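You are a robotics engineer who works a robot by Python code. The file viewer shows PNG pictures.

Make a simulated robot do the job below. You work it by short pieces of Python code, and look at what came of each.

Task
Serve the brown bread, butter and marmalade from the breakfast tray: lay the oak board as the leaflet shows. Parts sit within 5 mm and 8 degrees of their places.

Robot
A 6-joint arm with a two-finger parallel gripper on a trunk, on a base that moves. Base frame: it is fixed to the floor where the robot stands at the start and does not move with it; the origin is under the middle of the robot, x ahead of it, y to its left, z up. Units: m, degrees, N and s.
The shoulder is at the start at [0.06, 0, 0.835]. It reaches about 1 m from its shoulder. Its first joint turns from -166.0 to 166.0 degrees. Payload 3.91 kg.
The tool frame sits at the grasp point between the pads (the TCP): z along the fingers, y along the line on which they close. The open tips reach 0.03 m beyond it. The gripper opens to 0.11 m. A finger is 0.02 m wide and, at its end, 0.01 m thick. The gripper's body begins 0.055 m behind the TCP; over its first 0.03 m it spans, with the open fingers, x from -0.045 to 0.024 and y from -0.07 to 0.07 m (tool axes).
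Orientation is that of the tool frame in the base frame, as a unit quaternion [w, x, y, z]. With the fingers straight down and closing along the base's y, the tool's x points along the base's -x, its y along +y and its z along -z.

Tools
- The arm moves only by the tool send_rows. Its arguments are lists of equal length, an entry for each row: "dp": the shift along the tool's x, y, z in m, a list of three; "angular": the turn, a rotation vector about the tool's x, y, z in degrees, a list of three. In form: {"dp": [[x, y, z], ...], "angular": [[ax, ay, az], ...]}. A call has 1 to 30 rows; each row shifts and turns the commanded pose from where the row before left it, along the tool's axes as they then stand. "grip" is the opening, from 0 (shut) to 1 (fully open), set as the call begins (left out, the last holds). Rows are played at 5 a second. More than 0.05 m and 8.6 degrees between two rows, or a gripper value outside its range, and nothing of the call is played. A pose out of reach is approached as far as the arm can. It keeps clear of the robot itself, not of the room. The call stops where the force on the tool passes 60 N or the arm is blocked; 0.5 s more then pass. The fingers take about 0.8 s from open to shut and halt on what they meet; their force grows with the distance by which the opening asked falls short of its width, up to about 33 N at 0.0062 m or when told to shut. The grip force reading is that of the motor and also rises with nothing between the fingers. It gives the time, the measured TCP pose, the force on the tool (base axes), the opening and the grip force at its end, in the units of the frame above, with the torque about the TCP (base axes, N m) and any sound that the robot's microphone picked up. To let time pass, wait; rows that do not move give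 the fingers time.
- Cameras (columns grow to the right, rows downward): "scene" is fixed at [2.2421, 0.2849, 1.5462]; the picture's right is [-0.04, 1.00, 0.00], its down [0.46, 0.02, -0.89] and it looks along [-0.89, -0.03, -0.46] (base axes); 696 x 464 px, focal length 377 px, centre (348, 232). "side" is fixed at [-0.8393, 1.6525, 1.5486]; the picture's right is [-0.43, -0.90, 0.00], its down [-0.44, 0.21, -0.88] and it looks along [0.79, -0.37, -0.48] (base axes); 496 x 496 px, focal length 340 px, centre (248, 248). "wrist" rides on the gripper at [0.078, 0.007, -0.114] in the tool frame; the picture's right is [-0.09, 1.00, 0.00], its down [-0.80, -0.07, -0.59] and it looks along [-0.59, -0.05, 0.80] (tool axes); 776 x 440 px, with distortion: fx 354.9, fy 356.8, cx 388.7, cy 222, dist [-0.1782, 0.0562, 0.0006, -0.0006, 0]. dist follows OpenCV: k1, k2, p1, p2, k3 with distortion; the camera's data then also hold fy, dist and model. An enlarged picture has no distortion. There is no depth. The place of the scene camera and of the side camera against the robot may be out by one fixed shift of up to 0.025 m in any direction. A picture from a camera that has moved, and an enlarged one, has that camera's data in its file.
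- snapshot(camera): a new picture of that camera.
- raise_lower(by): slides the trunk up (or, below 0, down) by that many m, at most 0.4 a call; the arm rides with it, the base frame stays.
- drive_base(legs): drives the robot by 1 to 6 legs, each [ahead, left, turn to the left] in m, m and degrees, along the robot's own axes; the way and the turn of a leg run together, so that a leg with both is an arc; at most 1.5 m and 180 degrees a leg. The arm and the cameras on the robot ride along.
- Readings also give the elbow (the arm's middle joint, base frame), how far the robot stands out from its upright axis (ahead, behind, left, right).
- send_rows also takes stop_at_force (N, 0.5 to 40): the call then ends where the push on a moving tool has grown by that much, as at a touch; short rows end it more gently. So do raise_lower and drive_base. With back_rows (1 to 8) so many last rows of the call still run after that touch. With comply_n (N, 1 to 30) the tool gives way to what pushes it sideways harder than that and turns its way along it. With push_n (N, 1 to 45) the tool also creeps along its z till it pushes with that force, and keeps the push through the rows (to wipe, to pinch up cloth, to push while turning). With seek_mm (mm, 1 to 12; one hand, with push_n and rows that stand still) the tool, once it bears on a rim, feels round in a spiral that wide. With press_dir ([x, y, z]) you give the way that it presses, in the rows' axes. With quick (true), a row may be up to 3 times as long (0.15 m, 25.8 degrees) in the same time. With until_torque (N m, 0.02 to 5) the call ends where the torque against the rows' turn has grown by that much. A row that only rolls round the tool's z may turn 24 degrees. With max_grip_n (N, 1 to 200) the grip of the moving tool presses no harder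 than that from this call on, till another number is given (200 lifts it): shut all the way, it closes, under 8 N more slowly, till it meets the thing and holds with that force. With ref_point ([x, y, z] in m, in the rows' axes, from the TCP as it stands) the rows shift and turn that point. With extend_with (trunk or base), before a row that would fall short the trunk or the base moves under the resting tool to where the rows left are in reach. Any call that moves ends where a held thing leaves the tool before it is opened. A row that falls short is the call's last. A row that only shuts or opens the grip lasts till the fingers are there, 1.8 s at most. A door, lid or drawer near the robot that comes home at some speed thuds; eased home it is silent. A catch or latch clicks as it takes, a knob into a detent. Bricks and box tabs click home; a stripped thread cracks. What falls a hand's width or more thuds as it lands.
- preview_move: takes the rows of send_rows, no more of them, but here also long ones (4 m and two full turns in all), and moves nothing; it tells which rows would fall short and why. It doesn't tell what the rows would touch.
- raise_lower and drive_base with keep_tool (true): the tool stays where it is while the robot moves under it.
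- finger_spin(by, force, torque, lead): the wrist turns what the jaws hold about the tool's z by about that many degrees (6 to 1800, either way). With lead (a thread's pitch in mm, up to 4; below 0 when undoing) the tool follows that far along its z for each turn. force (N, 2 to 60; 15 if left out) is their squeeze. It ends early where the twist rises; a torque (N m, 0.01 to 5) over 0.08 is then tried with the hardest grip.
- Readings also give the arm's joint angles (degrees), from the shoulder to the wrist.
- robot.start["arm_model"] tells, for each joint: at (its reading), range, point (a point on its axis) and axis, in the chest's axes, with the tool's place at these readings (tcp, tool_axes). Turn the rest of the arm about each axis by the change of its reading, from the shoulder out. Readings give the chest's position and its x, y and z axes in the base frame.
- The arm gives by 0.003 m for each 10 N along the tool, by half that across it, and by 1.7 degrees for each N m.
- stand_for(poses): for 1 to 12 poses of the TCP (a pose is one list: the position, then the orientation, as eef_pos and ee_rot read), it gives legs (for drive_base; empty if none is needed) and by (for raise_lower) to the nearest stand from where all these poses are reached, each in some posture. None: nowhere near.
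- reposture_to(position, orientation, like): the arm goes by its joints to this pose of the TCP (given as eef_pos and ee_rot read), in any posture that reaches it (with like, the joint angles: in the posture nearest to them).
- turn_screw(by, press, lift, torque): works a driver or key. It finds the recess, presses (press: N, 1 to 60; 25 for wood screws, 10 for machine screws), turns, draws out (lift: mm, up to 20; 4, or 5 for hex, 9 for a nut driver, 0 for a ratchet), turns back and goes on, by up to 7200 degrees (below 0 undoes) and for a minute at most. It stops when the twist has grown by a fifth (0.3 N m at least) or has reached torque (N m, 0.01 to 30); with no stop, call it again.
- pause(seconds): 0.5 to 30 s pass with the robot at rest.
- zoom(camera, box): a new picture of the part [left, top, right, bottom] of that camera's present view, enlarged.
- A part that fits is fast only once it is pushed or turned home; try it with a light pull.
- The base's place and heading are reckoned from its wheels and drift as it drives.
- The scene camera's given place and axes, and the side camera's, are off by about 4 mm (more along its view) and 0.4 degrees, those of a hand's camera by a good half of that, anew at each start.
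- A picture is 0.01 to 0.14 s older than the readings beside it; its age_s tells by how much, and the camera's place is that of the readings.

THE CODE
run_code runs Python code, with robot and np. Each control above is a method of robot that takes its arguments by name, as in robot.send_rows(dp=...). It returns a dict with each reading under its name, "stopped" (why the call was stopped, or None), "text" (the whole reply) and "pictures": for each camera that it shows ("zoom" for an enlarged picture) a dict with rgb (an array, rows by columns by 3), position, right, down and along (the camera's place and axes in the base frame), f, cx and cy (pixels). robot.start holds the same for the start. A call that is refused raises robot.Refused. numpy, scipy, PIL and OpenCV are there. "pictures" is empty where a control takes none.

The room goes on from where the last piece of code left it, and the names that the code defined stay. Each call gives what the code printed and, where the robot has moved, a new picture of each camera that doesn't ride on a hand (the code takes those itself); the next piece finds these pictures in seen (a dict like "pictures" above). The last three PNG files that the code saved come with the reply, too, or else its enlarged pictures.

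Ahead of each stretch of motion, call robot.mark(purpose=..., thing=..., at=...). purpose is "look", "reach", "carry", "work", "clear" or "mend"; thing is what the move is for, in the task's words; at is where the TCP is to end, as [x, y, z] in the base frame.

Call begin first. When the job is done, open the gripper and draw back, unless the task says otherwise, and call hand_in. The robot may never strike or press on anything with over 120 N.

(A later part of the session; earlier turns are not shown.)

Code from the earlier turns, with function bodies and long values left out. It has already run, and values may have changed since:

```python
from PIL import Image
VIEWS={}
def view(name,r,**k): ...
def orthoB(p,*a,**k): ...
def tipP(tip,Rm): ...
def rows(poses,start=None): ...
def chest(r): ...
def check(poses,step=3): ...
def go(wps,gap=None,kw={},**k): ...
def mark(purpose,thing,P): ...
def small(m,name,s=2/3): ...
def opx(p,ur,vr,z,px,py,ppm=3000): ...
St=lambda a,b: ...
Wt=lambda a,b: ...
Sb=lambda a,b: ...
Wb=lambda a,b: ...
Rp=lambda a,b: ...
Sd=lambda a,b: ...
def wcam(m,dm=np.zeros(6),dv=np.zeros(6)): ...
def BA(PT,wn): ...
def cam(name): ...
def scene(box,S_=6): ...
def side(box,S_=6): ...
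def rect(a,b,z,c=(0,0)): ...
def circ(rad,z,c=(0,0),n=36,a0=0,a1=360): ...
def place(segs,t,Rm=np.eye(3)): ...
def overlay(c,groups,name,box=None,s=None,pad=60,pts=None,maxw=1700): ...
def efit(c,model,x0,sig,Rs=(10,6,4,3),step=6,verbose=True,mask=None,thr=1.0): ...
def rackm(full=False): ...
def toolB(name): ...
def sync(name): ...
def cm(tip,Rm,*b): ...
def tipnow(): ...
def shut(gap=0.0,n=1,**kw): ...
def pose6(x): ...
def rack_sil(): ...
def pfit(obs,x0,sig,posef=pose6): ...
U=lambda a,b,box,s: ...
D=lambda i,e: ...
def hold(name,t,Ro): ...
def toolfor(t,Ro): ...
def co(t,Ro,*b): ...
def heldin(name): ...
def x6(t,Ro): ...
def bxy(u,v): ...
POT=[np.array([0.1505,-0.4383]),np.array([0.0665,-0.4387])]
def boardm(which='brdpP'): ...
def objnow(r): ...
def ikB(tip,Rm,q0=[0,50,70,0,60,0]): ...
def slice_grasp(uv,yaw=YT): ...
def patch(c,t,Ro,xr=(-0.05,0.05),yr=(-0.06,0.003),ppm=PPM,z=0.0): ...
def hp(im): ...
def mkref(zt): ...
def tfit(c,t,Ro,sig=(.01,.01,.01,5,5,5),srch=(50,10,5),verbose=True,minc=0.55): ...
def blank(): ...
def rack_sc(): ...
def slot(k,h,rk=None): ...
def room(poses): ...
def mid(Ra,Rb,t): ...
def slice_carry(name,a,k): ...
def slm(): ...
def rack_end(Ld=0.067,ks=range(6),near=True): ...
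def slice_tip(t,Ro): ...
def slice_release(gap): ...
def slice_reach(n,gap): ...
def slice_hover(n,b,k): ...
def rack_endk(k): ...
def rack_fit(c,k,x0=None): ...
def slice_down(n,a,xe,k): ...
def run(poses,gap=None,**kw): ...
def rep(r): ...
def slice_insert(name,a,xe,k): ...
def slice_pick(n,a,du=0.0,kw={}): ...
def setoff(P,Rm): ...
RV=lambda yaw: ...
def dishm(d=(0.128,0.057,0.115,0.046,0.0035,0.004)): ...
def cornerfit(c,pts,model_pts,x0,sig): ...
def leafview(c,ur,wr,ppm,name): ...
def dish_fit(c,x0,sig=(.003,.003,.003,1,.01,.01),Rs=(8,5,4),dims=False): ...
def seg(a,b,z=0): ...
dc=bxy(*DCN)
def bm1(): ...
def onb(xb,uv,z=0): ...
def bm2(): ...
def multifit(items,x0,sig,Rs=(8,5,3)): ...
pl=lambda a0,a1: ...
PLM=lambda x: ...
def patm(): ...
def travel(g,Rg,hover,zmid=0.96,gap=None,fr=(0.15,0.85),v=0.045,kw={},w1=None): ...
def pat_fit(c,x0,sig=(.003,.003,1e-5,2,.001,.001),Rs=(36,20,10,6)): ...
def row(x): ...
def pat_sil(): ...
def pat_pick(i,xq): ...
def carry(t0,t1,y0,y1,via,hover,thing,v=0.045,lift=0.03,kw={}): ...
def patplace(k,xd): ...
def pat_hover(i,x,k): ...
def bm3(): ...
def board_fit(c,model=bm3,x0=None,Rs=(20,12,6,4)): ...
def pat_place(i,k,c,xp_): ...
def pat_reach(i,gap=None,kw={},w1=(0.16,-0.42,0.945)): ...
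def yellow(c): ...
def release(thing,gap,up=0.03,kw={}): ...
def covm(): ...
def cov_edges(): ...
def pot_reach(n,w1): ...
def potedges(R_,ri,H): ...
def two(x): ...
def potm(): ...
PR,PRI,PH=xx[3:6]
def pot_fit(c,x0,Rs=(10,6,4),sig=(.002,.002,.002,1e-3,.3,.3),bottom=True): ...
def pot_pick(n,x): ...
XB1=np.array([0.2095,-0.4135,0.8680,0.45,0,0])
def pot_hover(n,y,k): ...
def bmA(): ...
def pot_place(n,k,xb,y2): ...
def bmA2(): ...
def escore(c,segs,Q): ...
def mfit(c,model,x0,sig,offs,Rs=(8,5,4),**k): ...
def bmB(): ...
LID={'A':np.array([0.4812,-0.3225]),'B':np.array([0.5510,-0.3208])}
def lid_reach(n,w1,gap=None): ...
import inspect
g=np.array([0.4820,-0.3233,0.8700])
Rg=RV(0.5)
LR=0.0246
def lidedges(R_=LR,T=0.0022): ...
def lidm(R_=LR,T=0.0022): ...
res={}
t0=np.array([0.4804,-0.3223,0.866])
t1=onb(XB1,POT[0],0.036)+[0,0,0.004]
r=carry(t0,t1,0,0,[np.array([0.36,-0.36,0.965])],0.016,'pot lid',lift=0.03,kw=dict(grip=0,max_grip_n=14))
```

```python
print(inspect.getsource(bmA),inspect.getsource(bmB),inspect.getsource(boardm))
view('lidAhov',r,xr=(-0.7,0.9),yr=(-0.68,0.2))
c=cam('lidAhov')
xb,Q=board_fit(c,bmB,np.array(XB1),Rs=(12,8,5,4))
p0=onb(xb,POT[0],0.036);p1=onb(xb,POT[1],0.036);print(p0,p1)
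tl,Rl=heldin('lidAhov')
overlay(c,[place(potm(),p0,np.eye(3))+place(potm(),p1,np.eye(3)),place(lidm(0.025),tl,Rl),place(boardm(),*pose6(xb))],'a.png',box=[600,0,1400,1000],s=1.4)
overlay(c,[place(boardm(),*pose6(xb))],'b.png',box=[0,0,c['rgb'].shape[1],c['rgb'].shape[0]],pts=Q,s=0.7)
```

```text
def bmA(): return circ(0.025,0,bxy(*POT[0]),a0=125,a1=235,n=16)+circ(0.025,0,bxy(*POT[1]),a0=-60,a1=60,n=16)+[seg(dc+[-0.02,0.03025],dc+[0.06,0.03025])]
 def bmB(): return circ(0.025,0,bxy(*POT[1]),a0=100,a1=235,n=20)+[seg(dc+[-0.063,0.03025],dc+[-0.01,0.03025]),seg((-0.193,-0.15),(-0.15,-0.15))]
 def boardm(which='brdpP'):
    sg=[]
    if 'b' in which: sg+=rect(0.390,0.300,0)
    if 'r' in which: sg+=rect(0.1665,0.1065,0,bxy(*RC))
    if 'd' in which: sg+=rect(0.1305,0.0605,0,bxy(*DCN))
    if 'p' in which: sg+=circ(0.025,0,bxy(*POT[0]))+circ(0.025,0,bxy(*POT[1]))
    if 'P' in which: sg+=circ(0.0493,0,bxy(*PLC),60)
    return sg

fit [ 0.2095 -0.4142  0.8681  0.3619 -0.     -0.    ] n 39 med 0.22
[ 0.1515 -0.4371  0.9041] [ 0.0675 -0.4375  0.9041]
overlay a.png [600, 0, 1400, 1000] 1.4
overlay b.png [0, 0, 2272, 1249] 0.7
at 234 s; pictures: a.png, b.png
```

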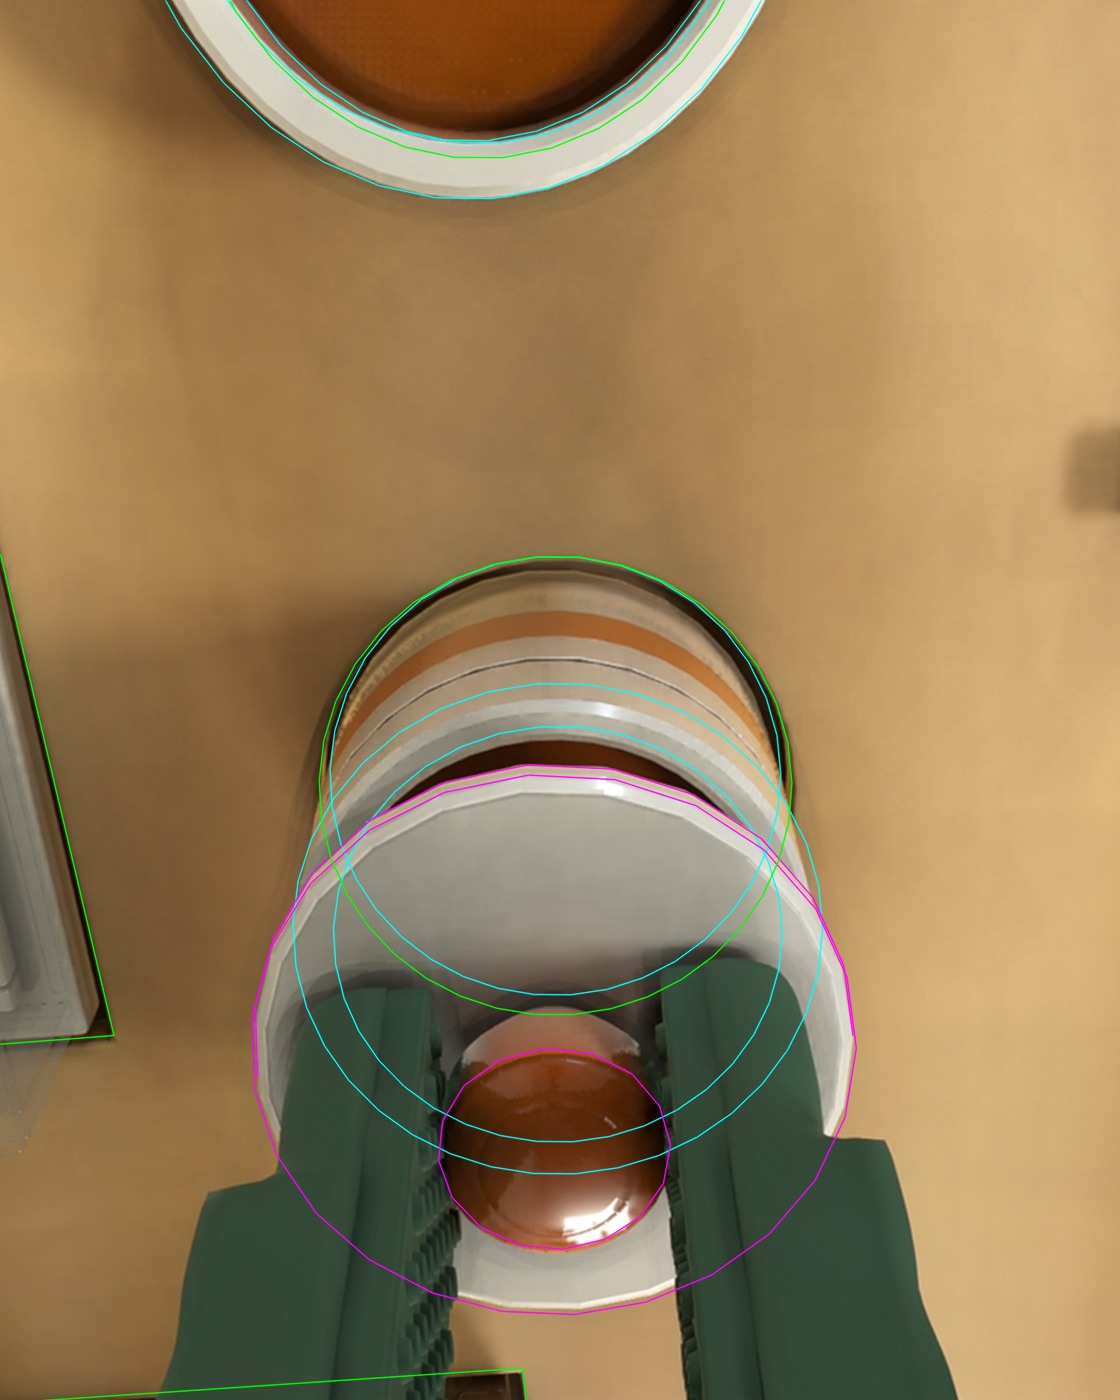

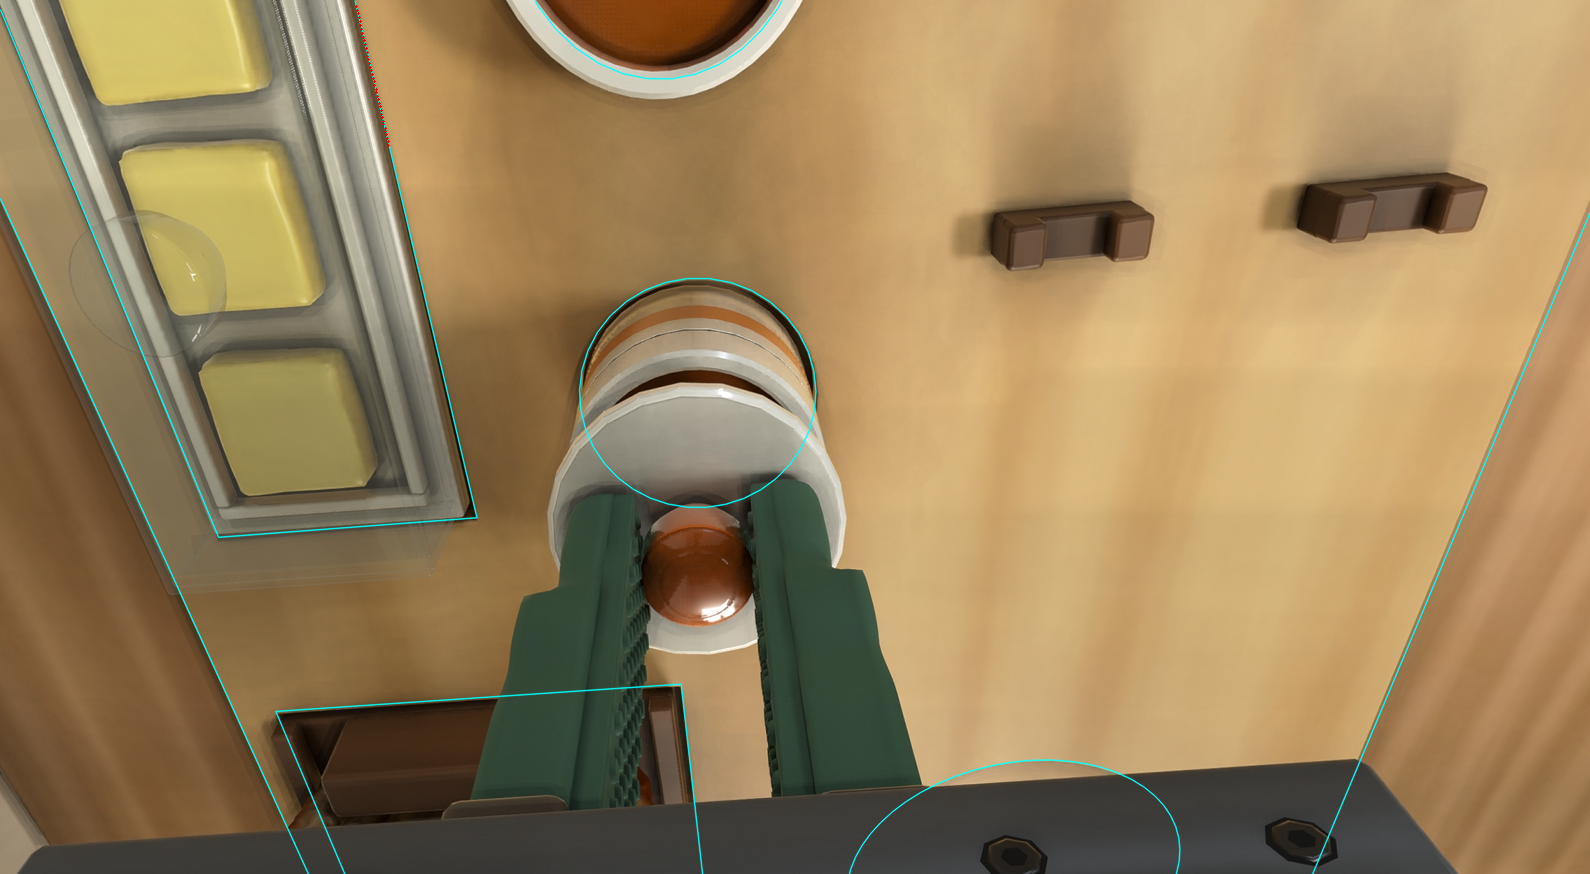

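```python
def potnear(): return circ(PR,-0.0008,a0=135,a1=225,n=12)+circ(PRI,0,a0=150,a1=210,n=10)
def potfit_near(c,p):
    x,Q=mfit(c,lambda x:place(potnear(),x[:3],np.eye(3)),p,[.002,.002,.0002],[(0,0),(.001,0),(-.001,0),(0.002,0)],Rs=(6,4,3),step=4)
    return x,Q
xp,Q=potfit_near(c,p0)
overlay(c,[place(potm(),xp,np.eye(3)),place(lidm(0.025),tl,Rl)],'a.png',box=[740,380,1260,760],s=2.6,pts=Q)
print(tl,xp-tl)
orthoB(c,(0.09,0.15),(-0.39,-0.28),0.881,12000,'b.png',grid=0.01)
```

```text
mfit [ 0.1551 -0.4377  0.8975] inliers 101 of 112
overlay a.png [740, 380, 1260, 760] 2.6
[ 0.1522 -0.4376  0.9258] [ 0.0029 -0.0001 -0.0283]
at 234 s; pictures: a.png, b.png
```

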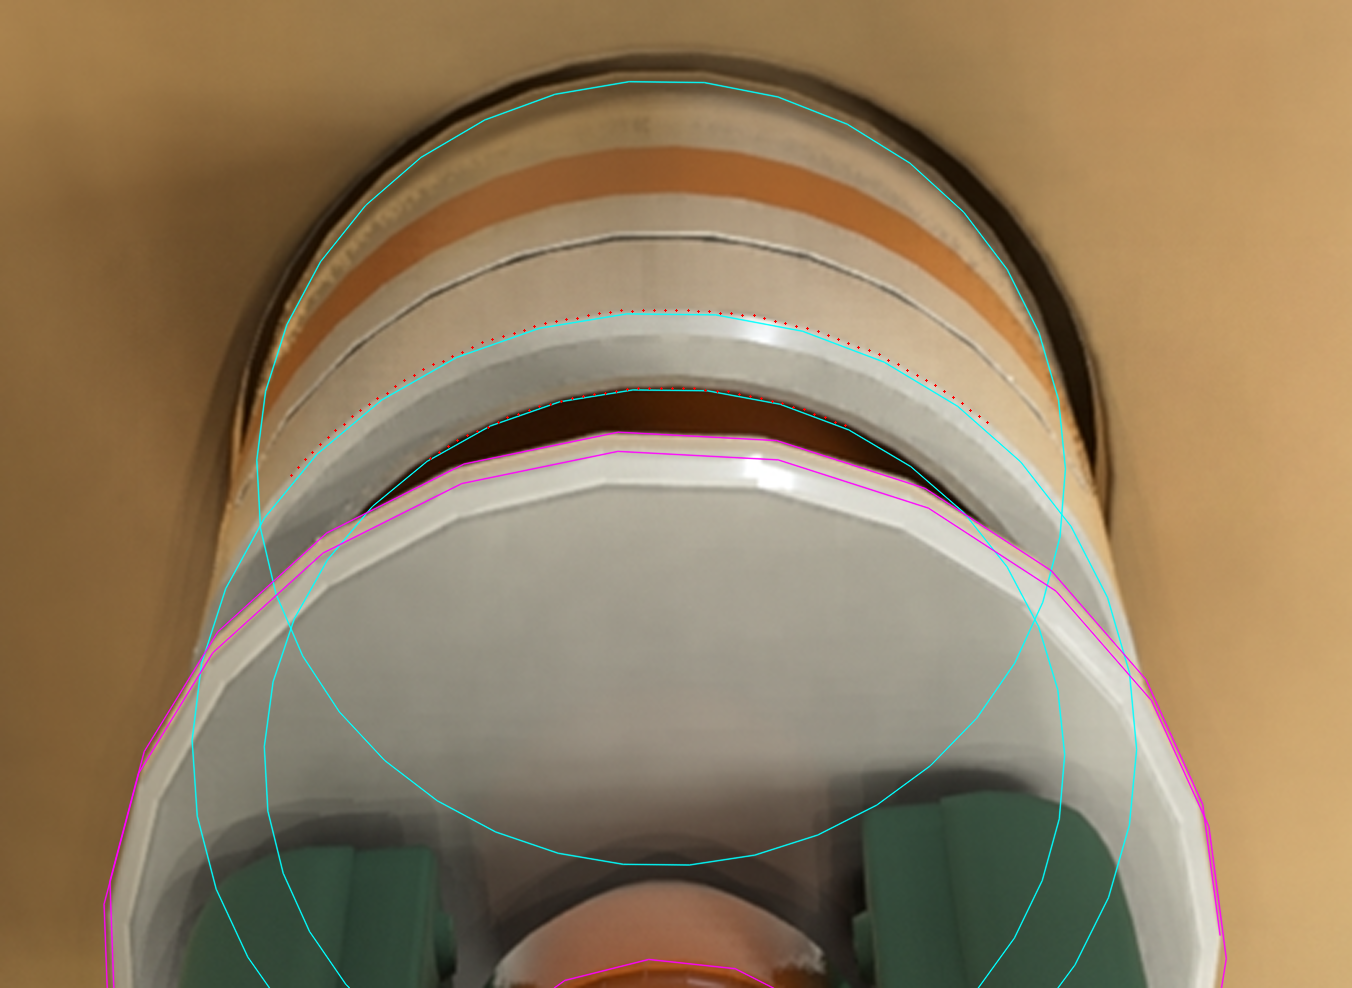

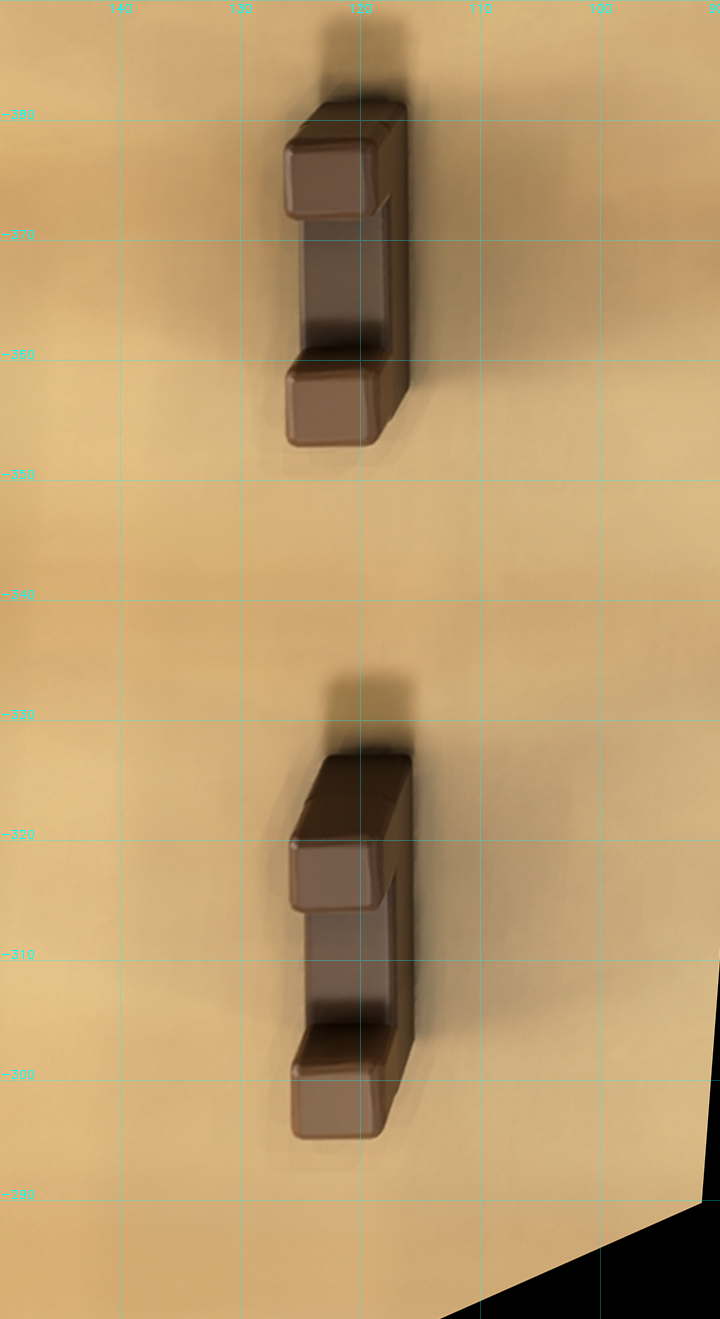

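```python
sync('lidAhov')
t=np.array([0.1527,-0.4376,0.9035])
mark('carry','pot lid',toolfor(t+[0,0,0.004],0)[0])
r=go([co(t,0)],v=0.006,ramp=1.2,kw=dict(stop_at_force=3))
print(r['stopped'],objnow(r))
view('lidAdn',r,xr=(-0.7,0.9),yr=(-0.68,0.2));c=cam('lidAdn')
tl,Rl=heldin('lidAdn');print(tl)
xb,Q=board_fit(c,lambda:[seg(dc+[-0.0,0.03025],dc+[0.06,0.03025])]+circ(0.025,0,bxy(*POT[0]),a0=140,a1=220,n=16),np.array(XB1),Rs=(12,8,5,4))
p0=onb(xb,POT[0],0.036);print(p0)
overlay(c,[place(potm(),p0,np.eye(3)),place(lidm(0.025),tl,Rl),place(boardm(),*pose6(xb))],'a.png',box=[600,300,1400,1000],s=1.6)
sc=scene([170,170,270,240]);Image.fromarray(sc['rgb']).resize((1200,840),Image.BICUBIC).save('b.png')
```

```text
t 235.9 | tip [ 152.1 -435.9  911.1] m-c [-0.5  1.5  4.7] [0.2  0.33 0.2 ] F [-1.1  0.7  0. ] T [-0.03  0.   -0.02] gap 0.0172 gf 11.7
    ['stopped in row 5: the force on the tool changed by as much as was asked; the commanded pose now lies on the ro']
stopped in row 5: the force on the tool changed by as much as was asked; the commanded pose now lies on the row's line, as far along as the tool got [ 0.1522 -0.436   0.9082  0.1415  0.0678  0.0015]
[ 0.1514 -0.4373  0.9091]
fit [ 0.2091 -0.4143  0.8674  0.3757 -0.     -0.    ] n 103 med 0.23
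[ 0.1511 -0.4371  0.9034]
overlay a.png [600, 300, 1400, 1000] 1.6
at 236 s; pictures: scene, side, a.png, b.png
```

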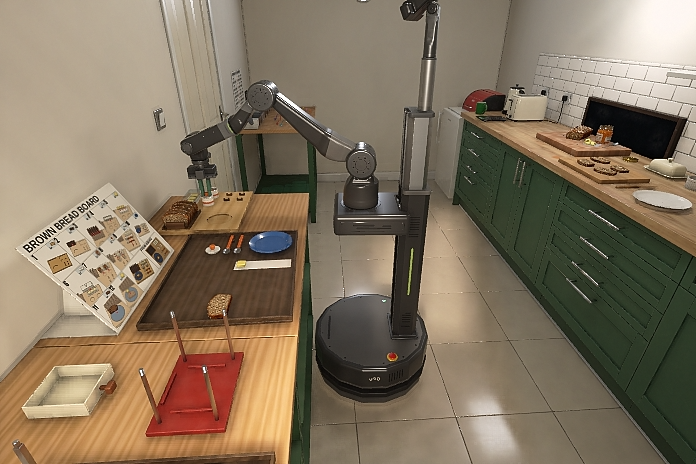

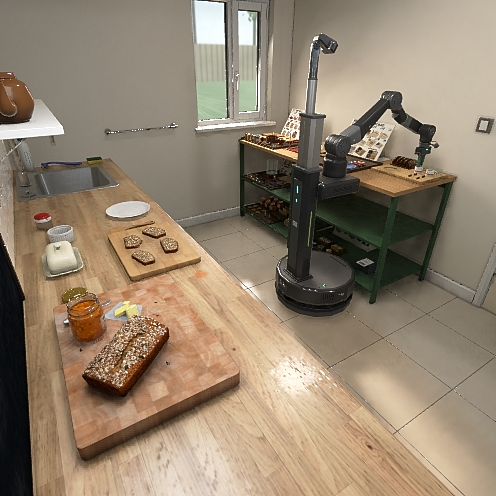

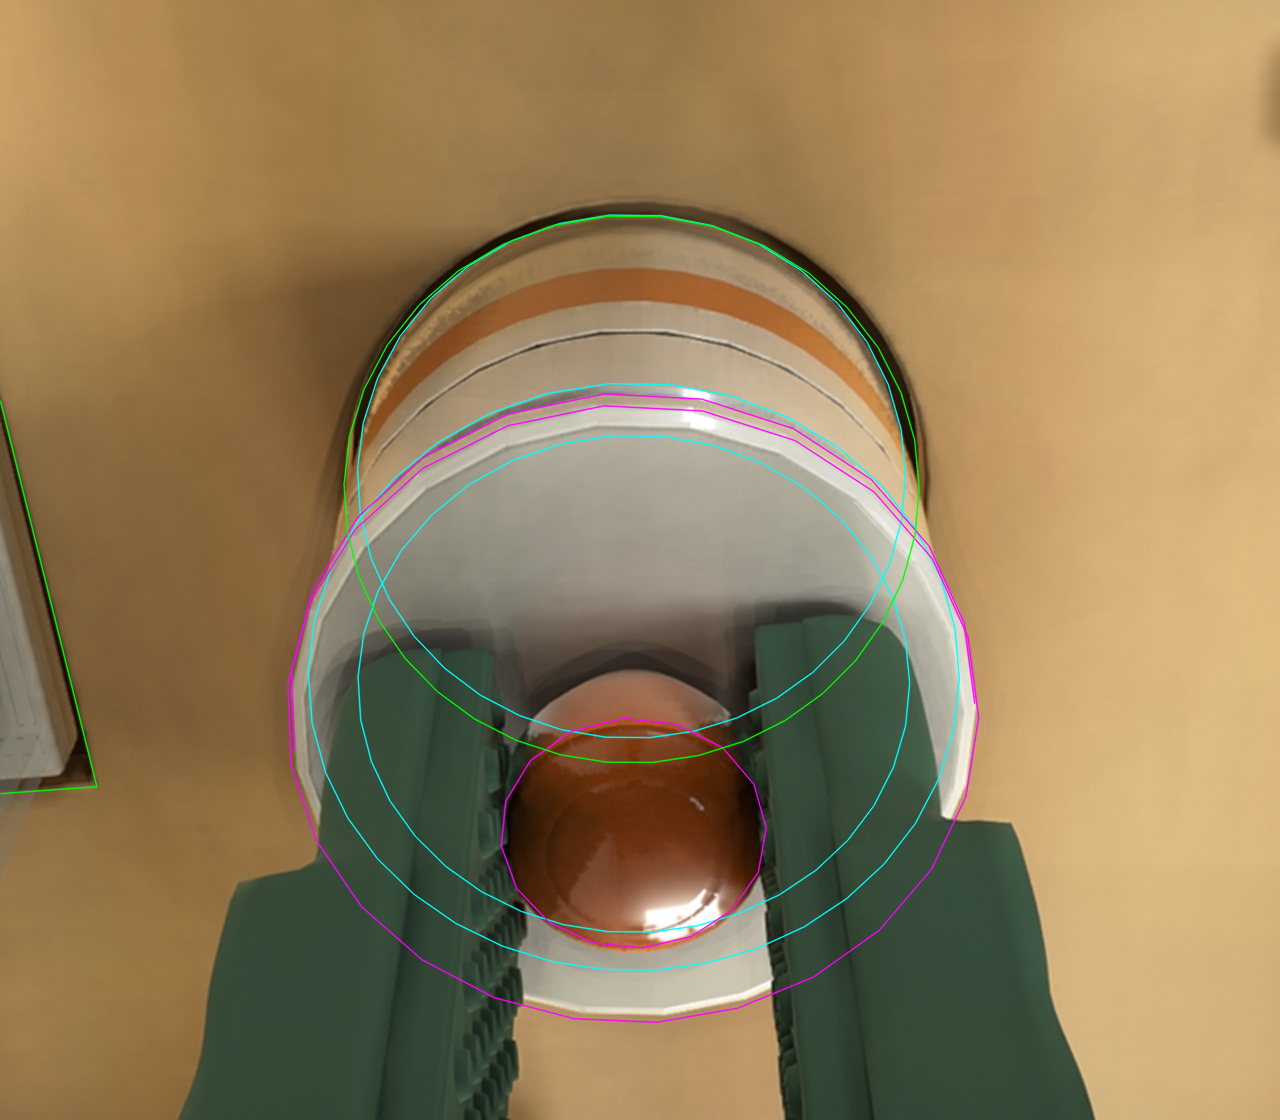

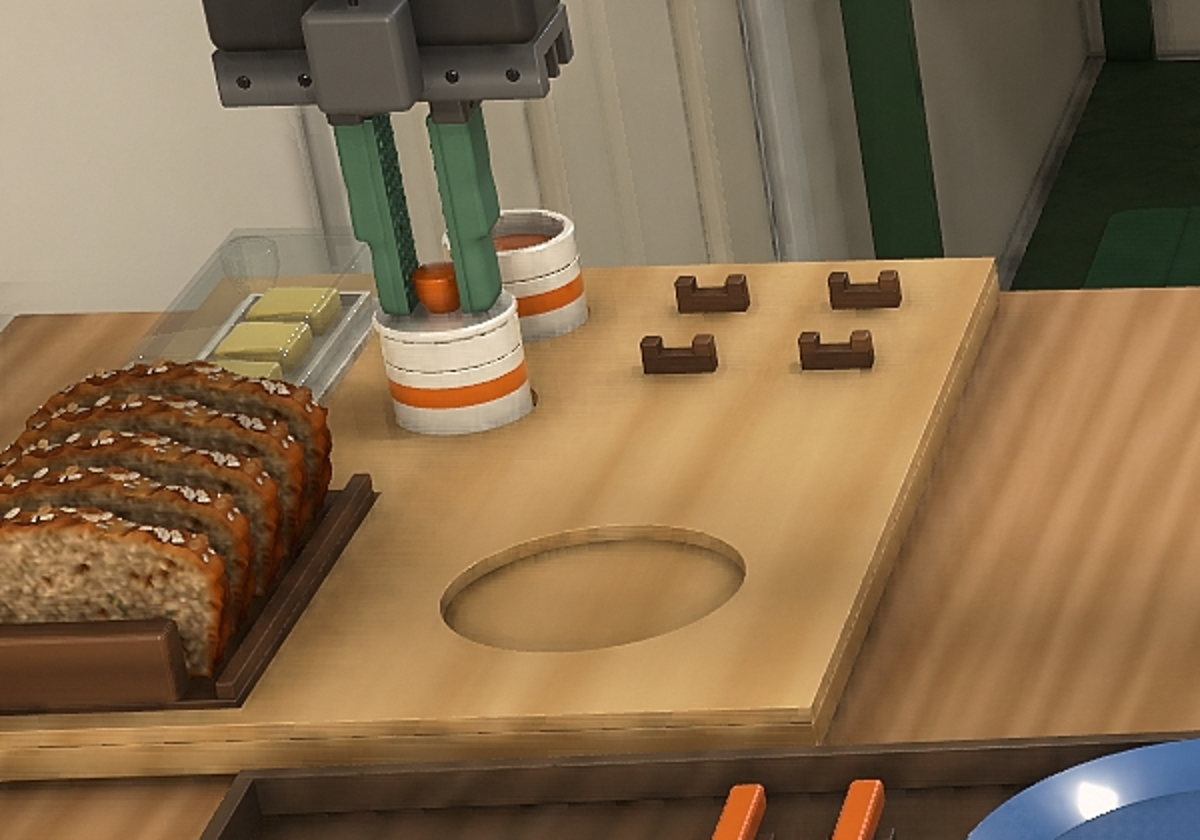

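```python
sync('lidAdn')
r=release('pot lid',0.028,up=0.028,kw=dict(max_grip_n=14))
view('lidAout',r,xr=(-0.7,0.9),yr=(-0.68,0.2))
c=lid_reach('B',w1=np.array([0.19,-0.41,0.975]))
x,Q=mfit(c,lambda x:place(lidedges(x[3]),x[:3],np.eye(3)),[*LID['B'],0.866,0.025],[.002,.002,.00001,.0003],[(0,0),(.0015,0),(-.0015,0),(0,.0015),(0,-.0015)])
overlay(c,[place(lidm(x[3]),x[:3],np.eye(3))],'a.png',pts=Q,s=1.6)
small(VIEWS['lidAout'],'b.png',0.6);small(VIEWS['lidBpre'],'c.png',0.6)
print(toolB('lidBpre'))
```

```text
t 237.6 | tip [ 153.8 -436.4  938.3] m-c [ 2.4  0.7 -1.6] [0.19 0.33 0.19] F [ 0.3 -1.   0. ] T [ 0.02 -0.02 -0.02] gap 0.0279 gf 0.1
rows 13 min [-35.  52.  51.   0.  55. -97.] max [  3.  60.  69.   0.  69. -59.] end [-35.  56.  68.   0.  55. -59.] err 0.0
t 241.3 | tip [ 550.5 -319.7  895.1] m-c [-0.4  1.1 -1.4] [0.18 0.41 0.4 ] F [ 0.   0.1 -0.4] T [ 0.01 -0.   -0.01] gap 0.0279 gf 0.1
mfit [ 0.551  -0.3204  0.866   0.025 ] inliers 101 of 121
overlay a.png [738, 403, 1239, 884] 1.6
(array([ 0.5514, -0.3197,  0.926 ]), array([[-0.9999, -0.0112, -0.0005],
       [-0.0112,  0.9999,  0.0034],
       [ 0.0004,  0.0034, -1.    ]]))
at 241 s; pictures: scene, side, a.png, b.png, c.png
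```

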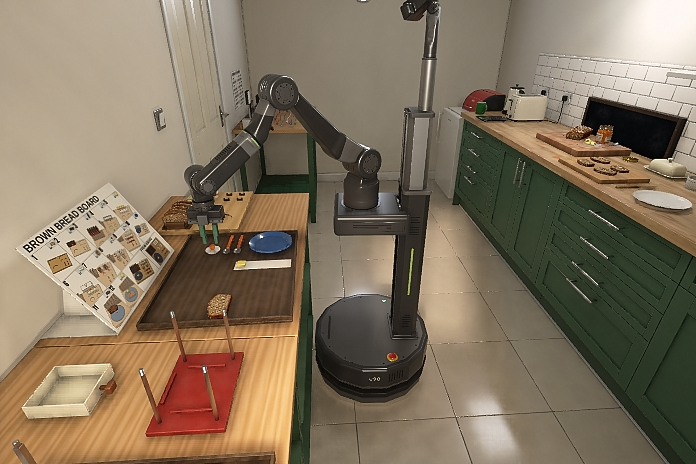

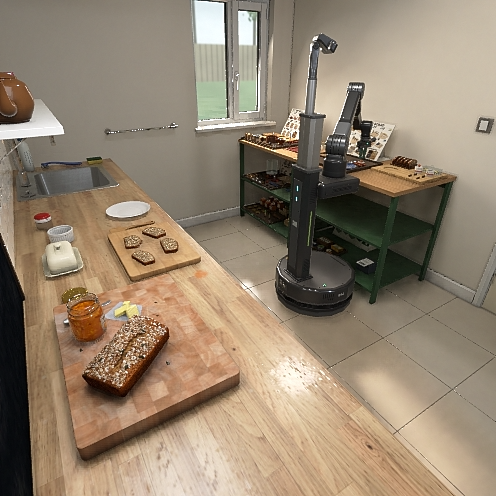

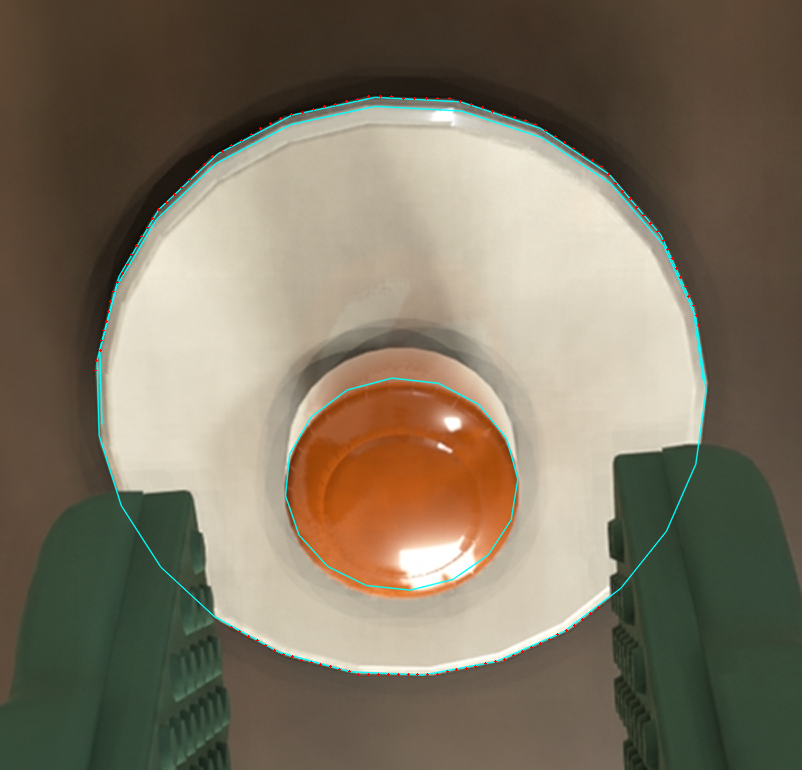

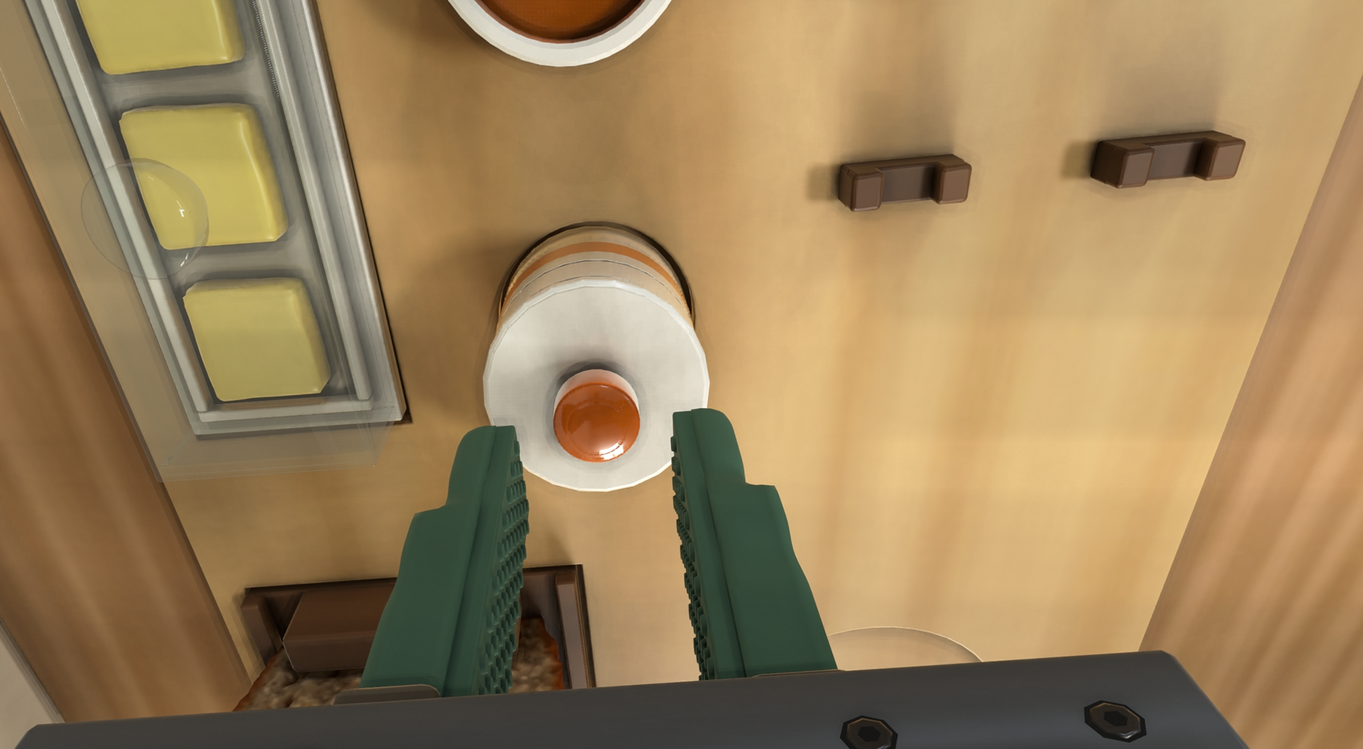

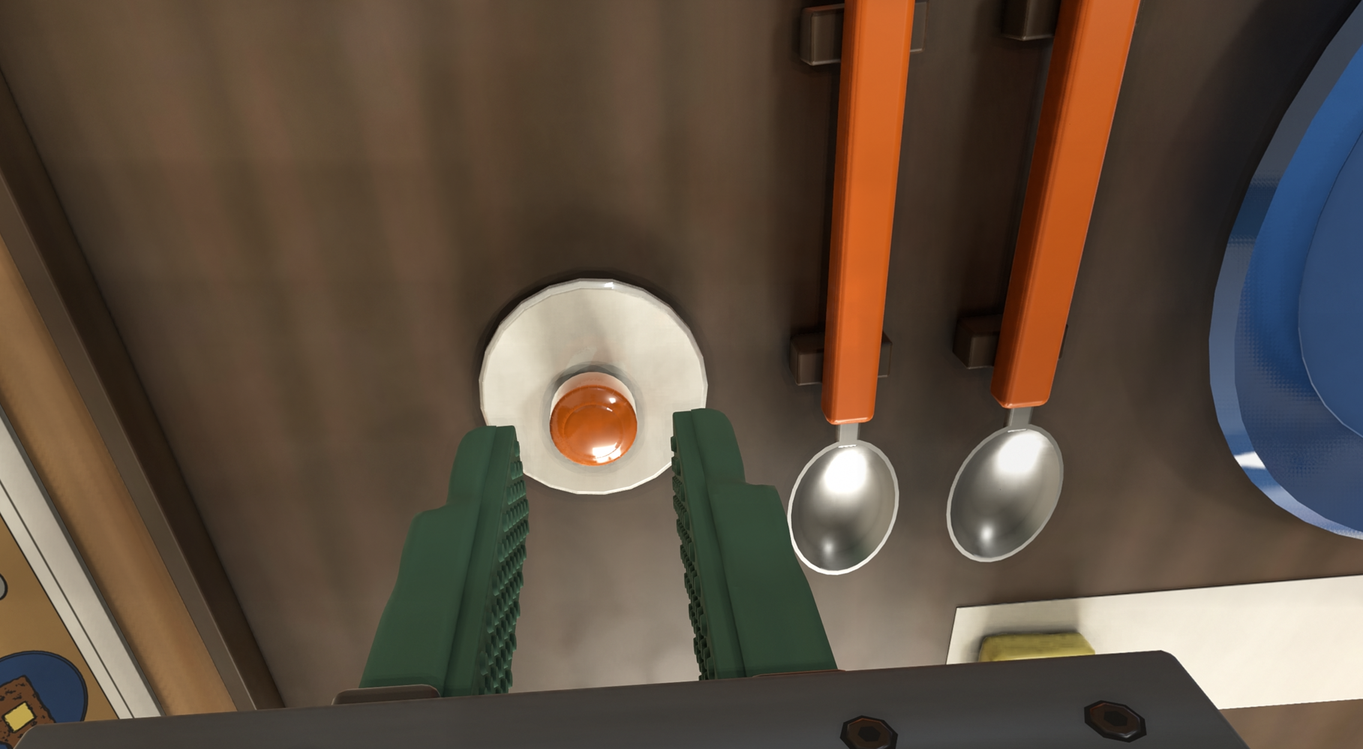

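```python
sync('lidBpre')
g=np.array([0.5512,-0.3204,0.8700]);Rg=RV(0.5)
mark('reach','pot lid',tipP(g,Rg))
r=go([cm(g,Rg)],v=0.012,ramp=1.5,kw=dict(stop_at_force=3))
assert not r['stopped']
r=shut(0,max_grip_n=7.5)
assert 0.016<r['finger_gap']<0.0185
view('lidBgr',r,xr=(-0.7,0.9),yr=(-0.68,0.2));c=cam('lidBgr')
tp=toolB('lidBgr')[0];print(tp)
x,Q=mfit(c,lambda x:place(lidedges(0.025),x[:3],np.eye(3)),[tp[0],tp[1],0.866],[.002,.002,.00001],[(0,0),(.001,0),(-.001,0),(0,.001),(0,-.001)])
overlay(c,[place(lidm(0.025),x[:3],np.eye(3))],'a.png',pts=Q,s=1.4)
sync('lidBgr');t0=x[:3].copy();hold('lidBgr',t0,np.eye(3))
t1=onb(XB1,POT[1],0.036)+[0,0,0.004];print(t1)
r=carry(t0,t1,0,0,[np.array([0.40,-0.35,0.97]),np.array([0.16,-0.41,0.975])],0.014,'pot lid',lift=0.03,kw=dict(grip=0,max_grip_n=14))
view('lidBhov',r,xr=(-0.7,0.9),yr=(-0.68,0.2));c=cam('lidBhov')
tl,Rl=heldin('lidBhov');print(tl)
xb,Q=board_fit(c,bmB,np.array(XB1),Rs=(12,8,5,4))
p1=onb(xb,POT[1],0.0355);print(p1)
def potfit_near(c,p):
    return mfit(c,lambda x:place(potnear(),x[:3],np.eye(3)),p,[.002,.002,.00001],[(0,0),(.001,0),(-.001,0),(0.002,0)],Rs=(6,4,3),step=4)
xp,Q2=potfit_near(c,p1)
overlay(c,[place(potm(),xp,np.eye(3)),place(lidm(0.025),tl,Rl),place(boardm(),*pose6(xb))],'b.png',box=[600,200,1400,1000],s=1.5,pts=Q2)
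small(VIEWS['lidBhov'],'c.png',0.6)
```

```text
t 243.0 | tip [ 552.  -320.9  867.4] m-c [ 0.9 -0.3 -2.6] [0.04 0.57 0.19] F [-1.1  0.2  1. ] T [ 0.01 -0.03  0.04] gap 0.028 gf 0.1
t 244.5 | tip [ 551.8 -320.7  867.5] m-c [ 0.6 -0.2 -2.5] [0.14 0.33 0.08] F [ 0.5  0.5 -0.1] T [ 0.01 -0.    0.  ] gap 0.017 gf 9.0
    ['mean force: [-0.02, -0.08, 0.71]']
[ 0.5514 -0.3197  0.8982]
mfit [ 0.5508 -0.3199  0.866 ] inliers 62 of 119
overlay a.png [718, 481, 1273, 996] 1.4
[ 0.0676 -0.437   0.908 ]
rows 16 min [ -35.   50.   44.    0.   53. -104.] max [ 10.  65.  71.   0.  72. -59.] end [  10.   65.   44.    0.   71. -104.] err 0.0
t 248.8 | tip [  69.4 -438.3  926.4] m-c [ 1.2 -1.4  2.2] [0.14 0.33 0.08] F [-0.1  0.3 -0.2] T [ 0.01  0.01 -0.01] gap 0.0169 gf 12.6
[ 0.0682 -0.4381  0.9242]
fit [ 0.21   -0.4134  0.8695  0.3544 -0.      0.    ] n 159 med 0.26
[ 0.068  -0.4367  0.905 ]
mfit [ 0.0681 -0.4367  0.905 ] inliers 74 of 99
overlay b.png [600, 200, 1400, 1000] 1.5
at 249 s; pictures: scene, side, a.png, b.png, c.png
```

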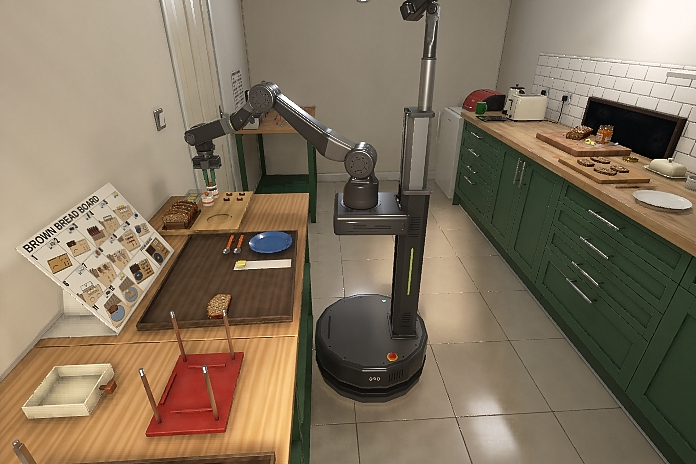

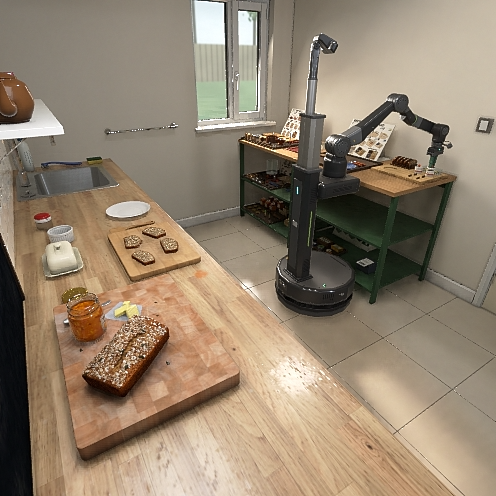

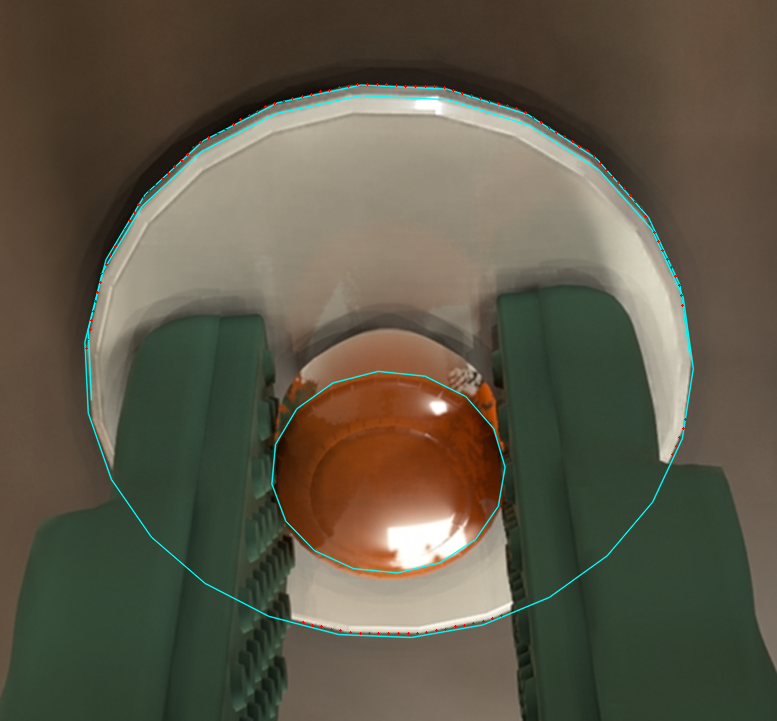

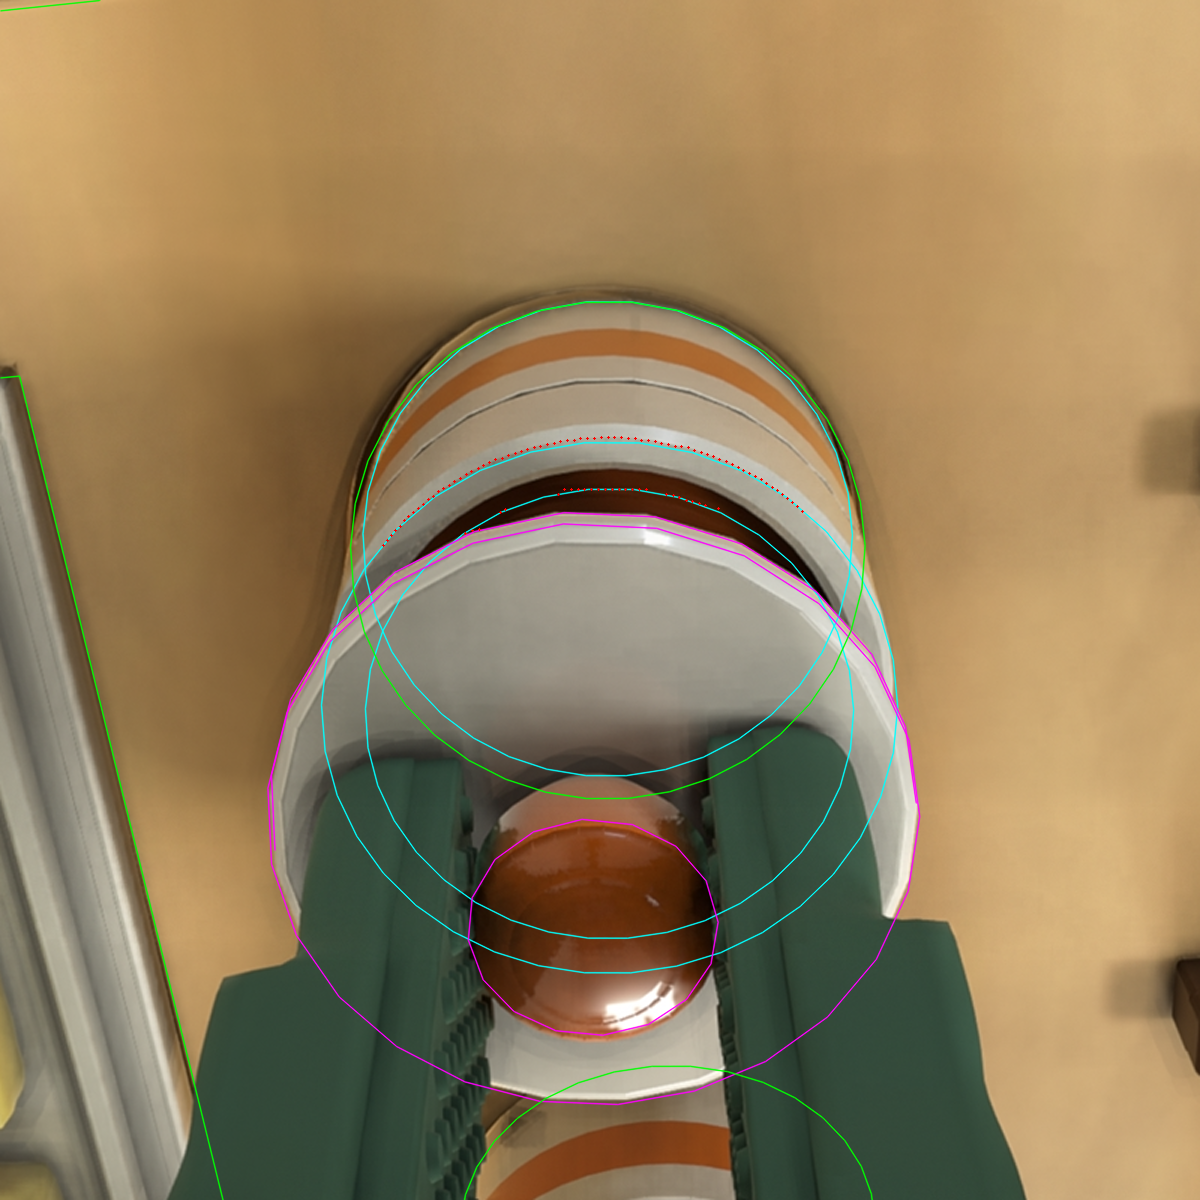

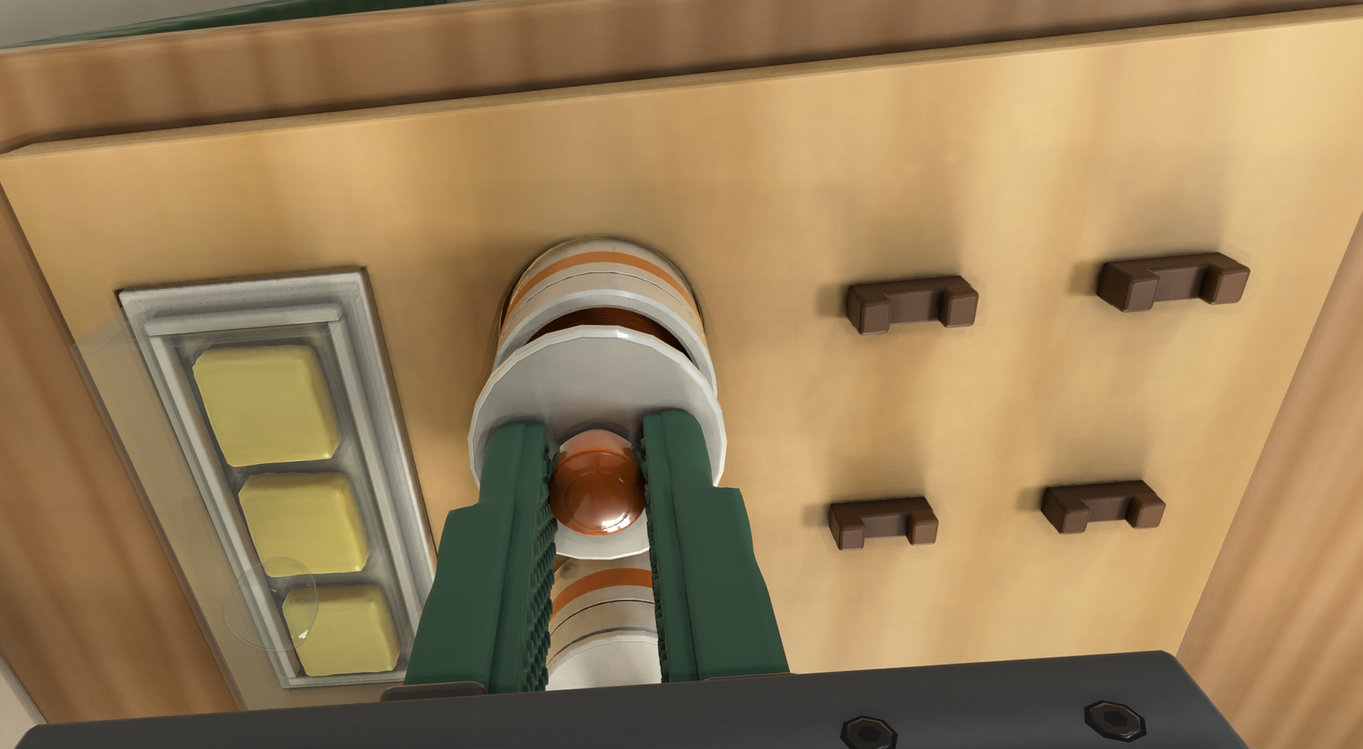

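```python
sync('lidBhov')
t=np.array([0.0669,-0.4368,0.9035])
mark('carry','pot lid',toolfor(t+[0,0,0.004],0)[0])
r=go([co(t+[0,0,0.014],0,0.002),co(t,0)],v=0.005,ramp=1.2,kw=dict(stop_at_force=3))
print(r['stopped'],objnow(r))
view('lidBdn',r,xr=(-0.7,0.9),yr=(-0.68,0.2));c=cam('lidBdn')
tl,Rl=heldin('lidBdn');print(tl)
overlay(c,[place(potm(),t,np.eye(3)),place(lidm(0.025),tl,Rl)],'a.png',box=[600,300,1400,1000],s=1.4)
sc=scene([180,170,250,215]);Image.fromarray(sc['rgb']).resize((1260,810),Image.BICUBIC).save('b.png')
```

```text
t 250.5 | tip [  67.3 -436.7  910.2] m-c [-0.3 -0.   4.5] [ 0.26  0.4  -0.14] F [-0.5  0.5  0.6] T [-0.01 -0.02  0.  ] gap 0.0169 gf 12.4
    ['stopped in row 6: the force on the tool changed by as much as was asked; the commanded pose now lies on the ro']
stopped in row 6: the force on the tool changed by as much as was asked; the commanded pose now lies on the row's line, as far along as the tool got [ 0.0665 -0.4368  0.908  -0.0857  0.1546  0.0689]
[ 0.0667 -0.4373  0.908 ]
overlay a.png [600, 300, 1400, 1000] 1.4
at 251 s; pictures: scene, side, a.png, b.png
```

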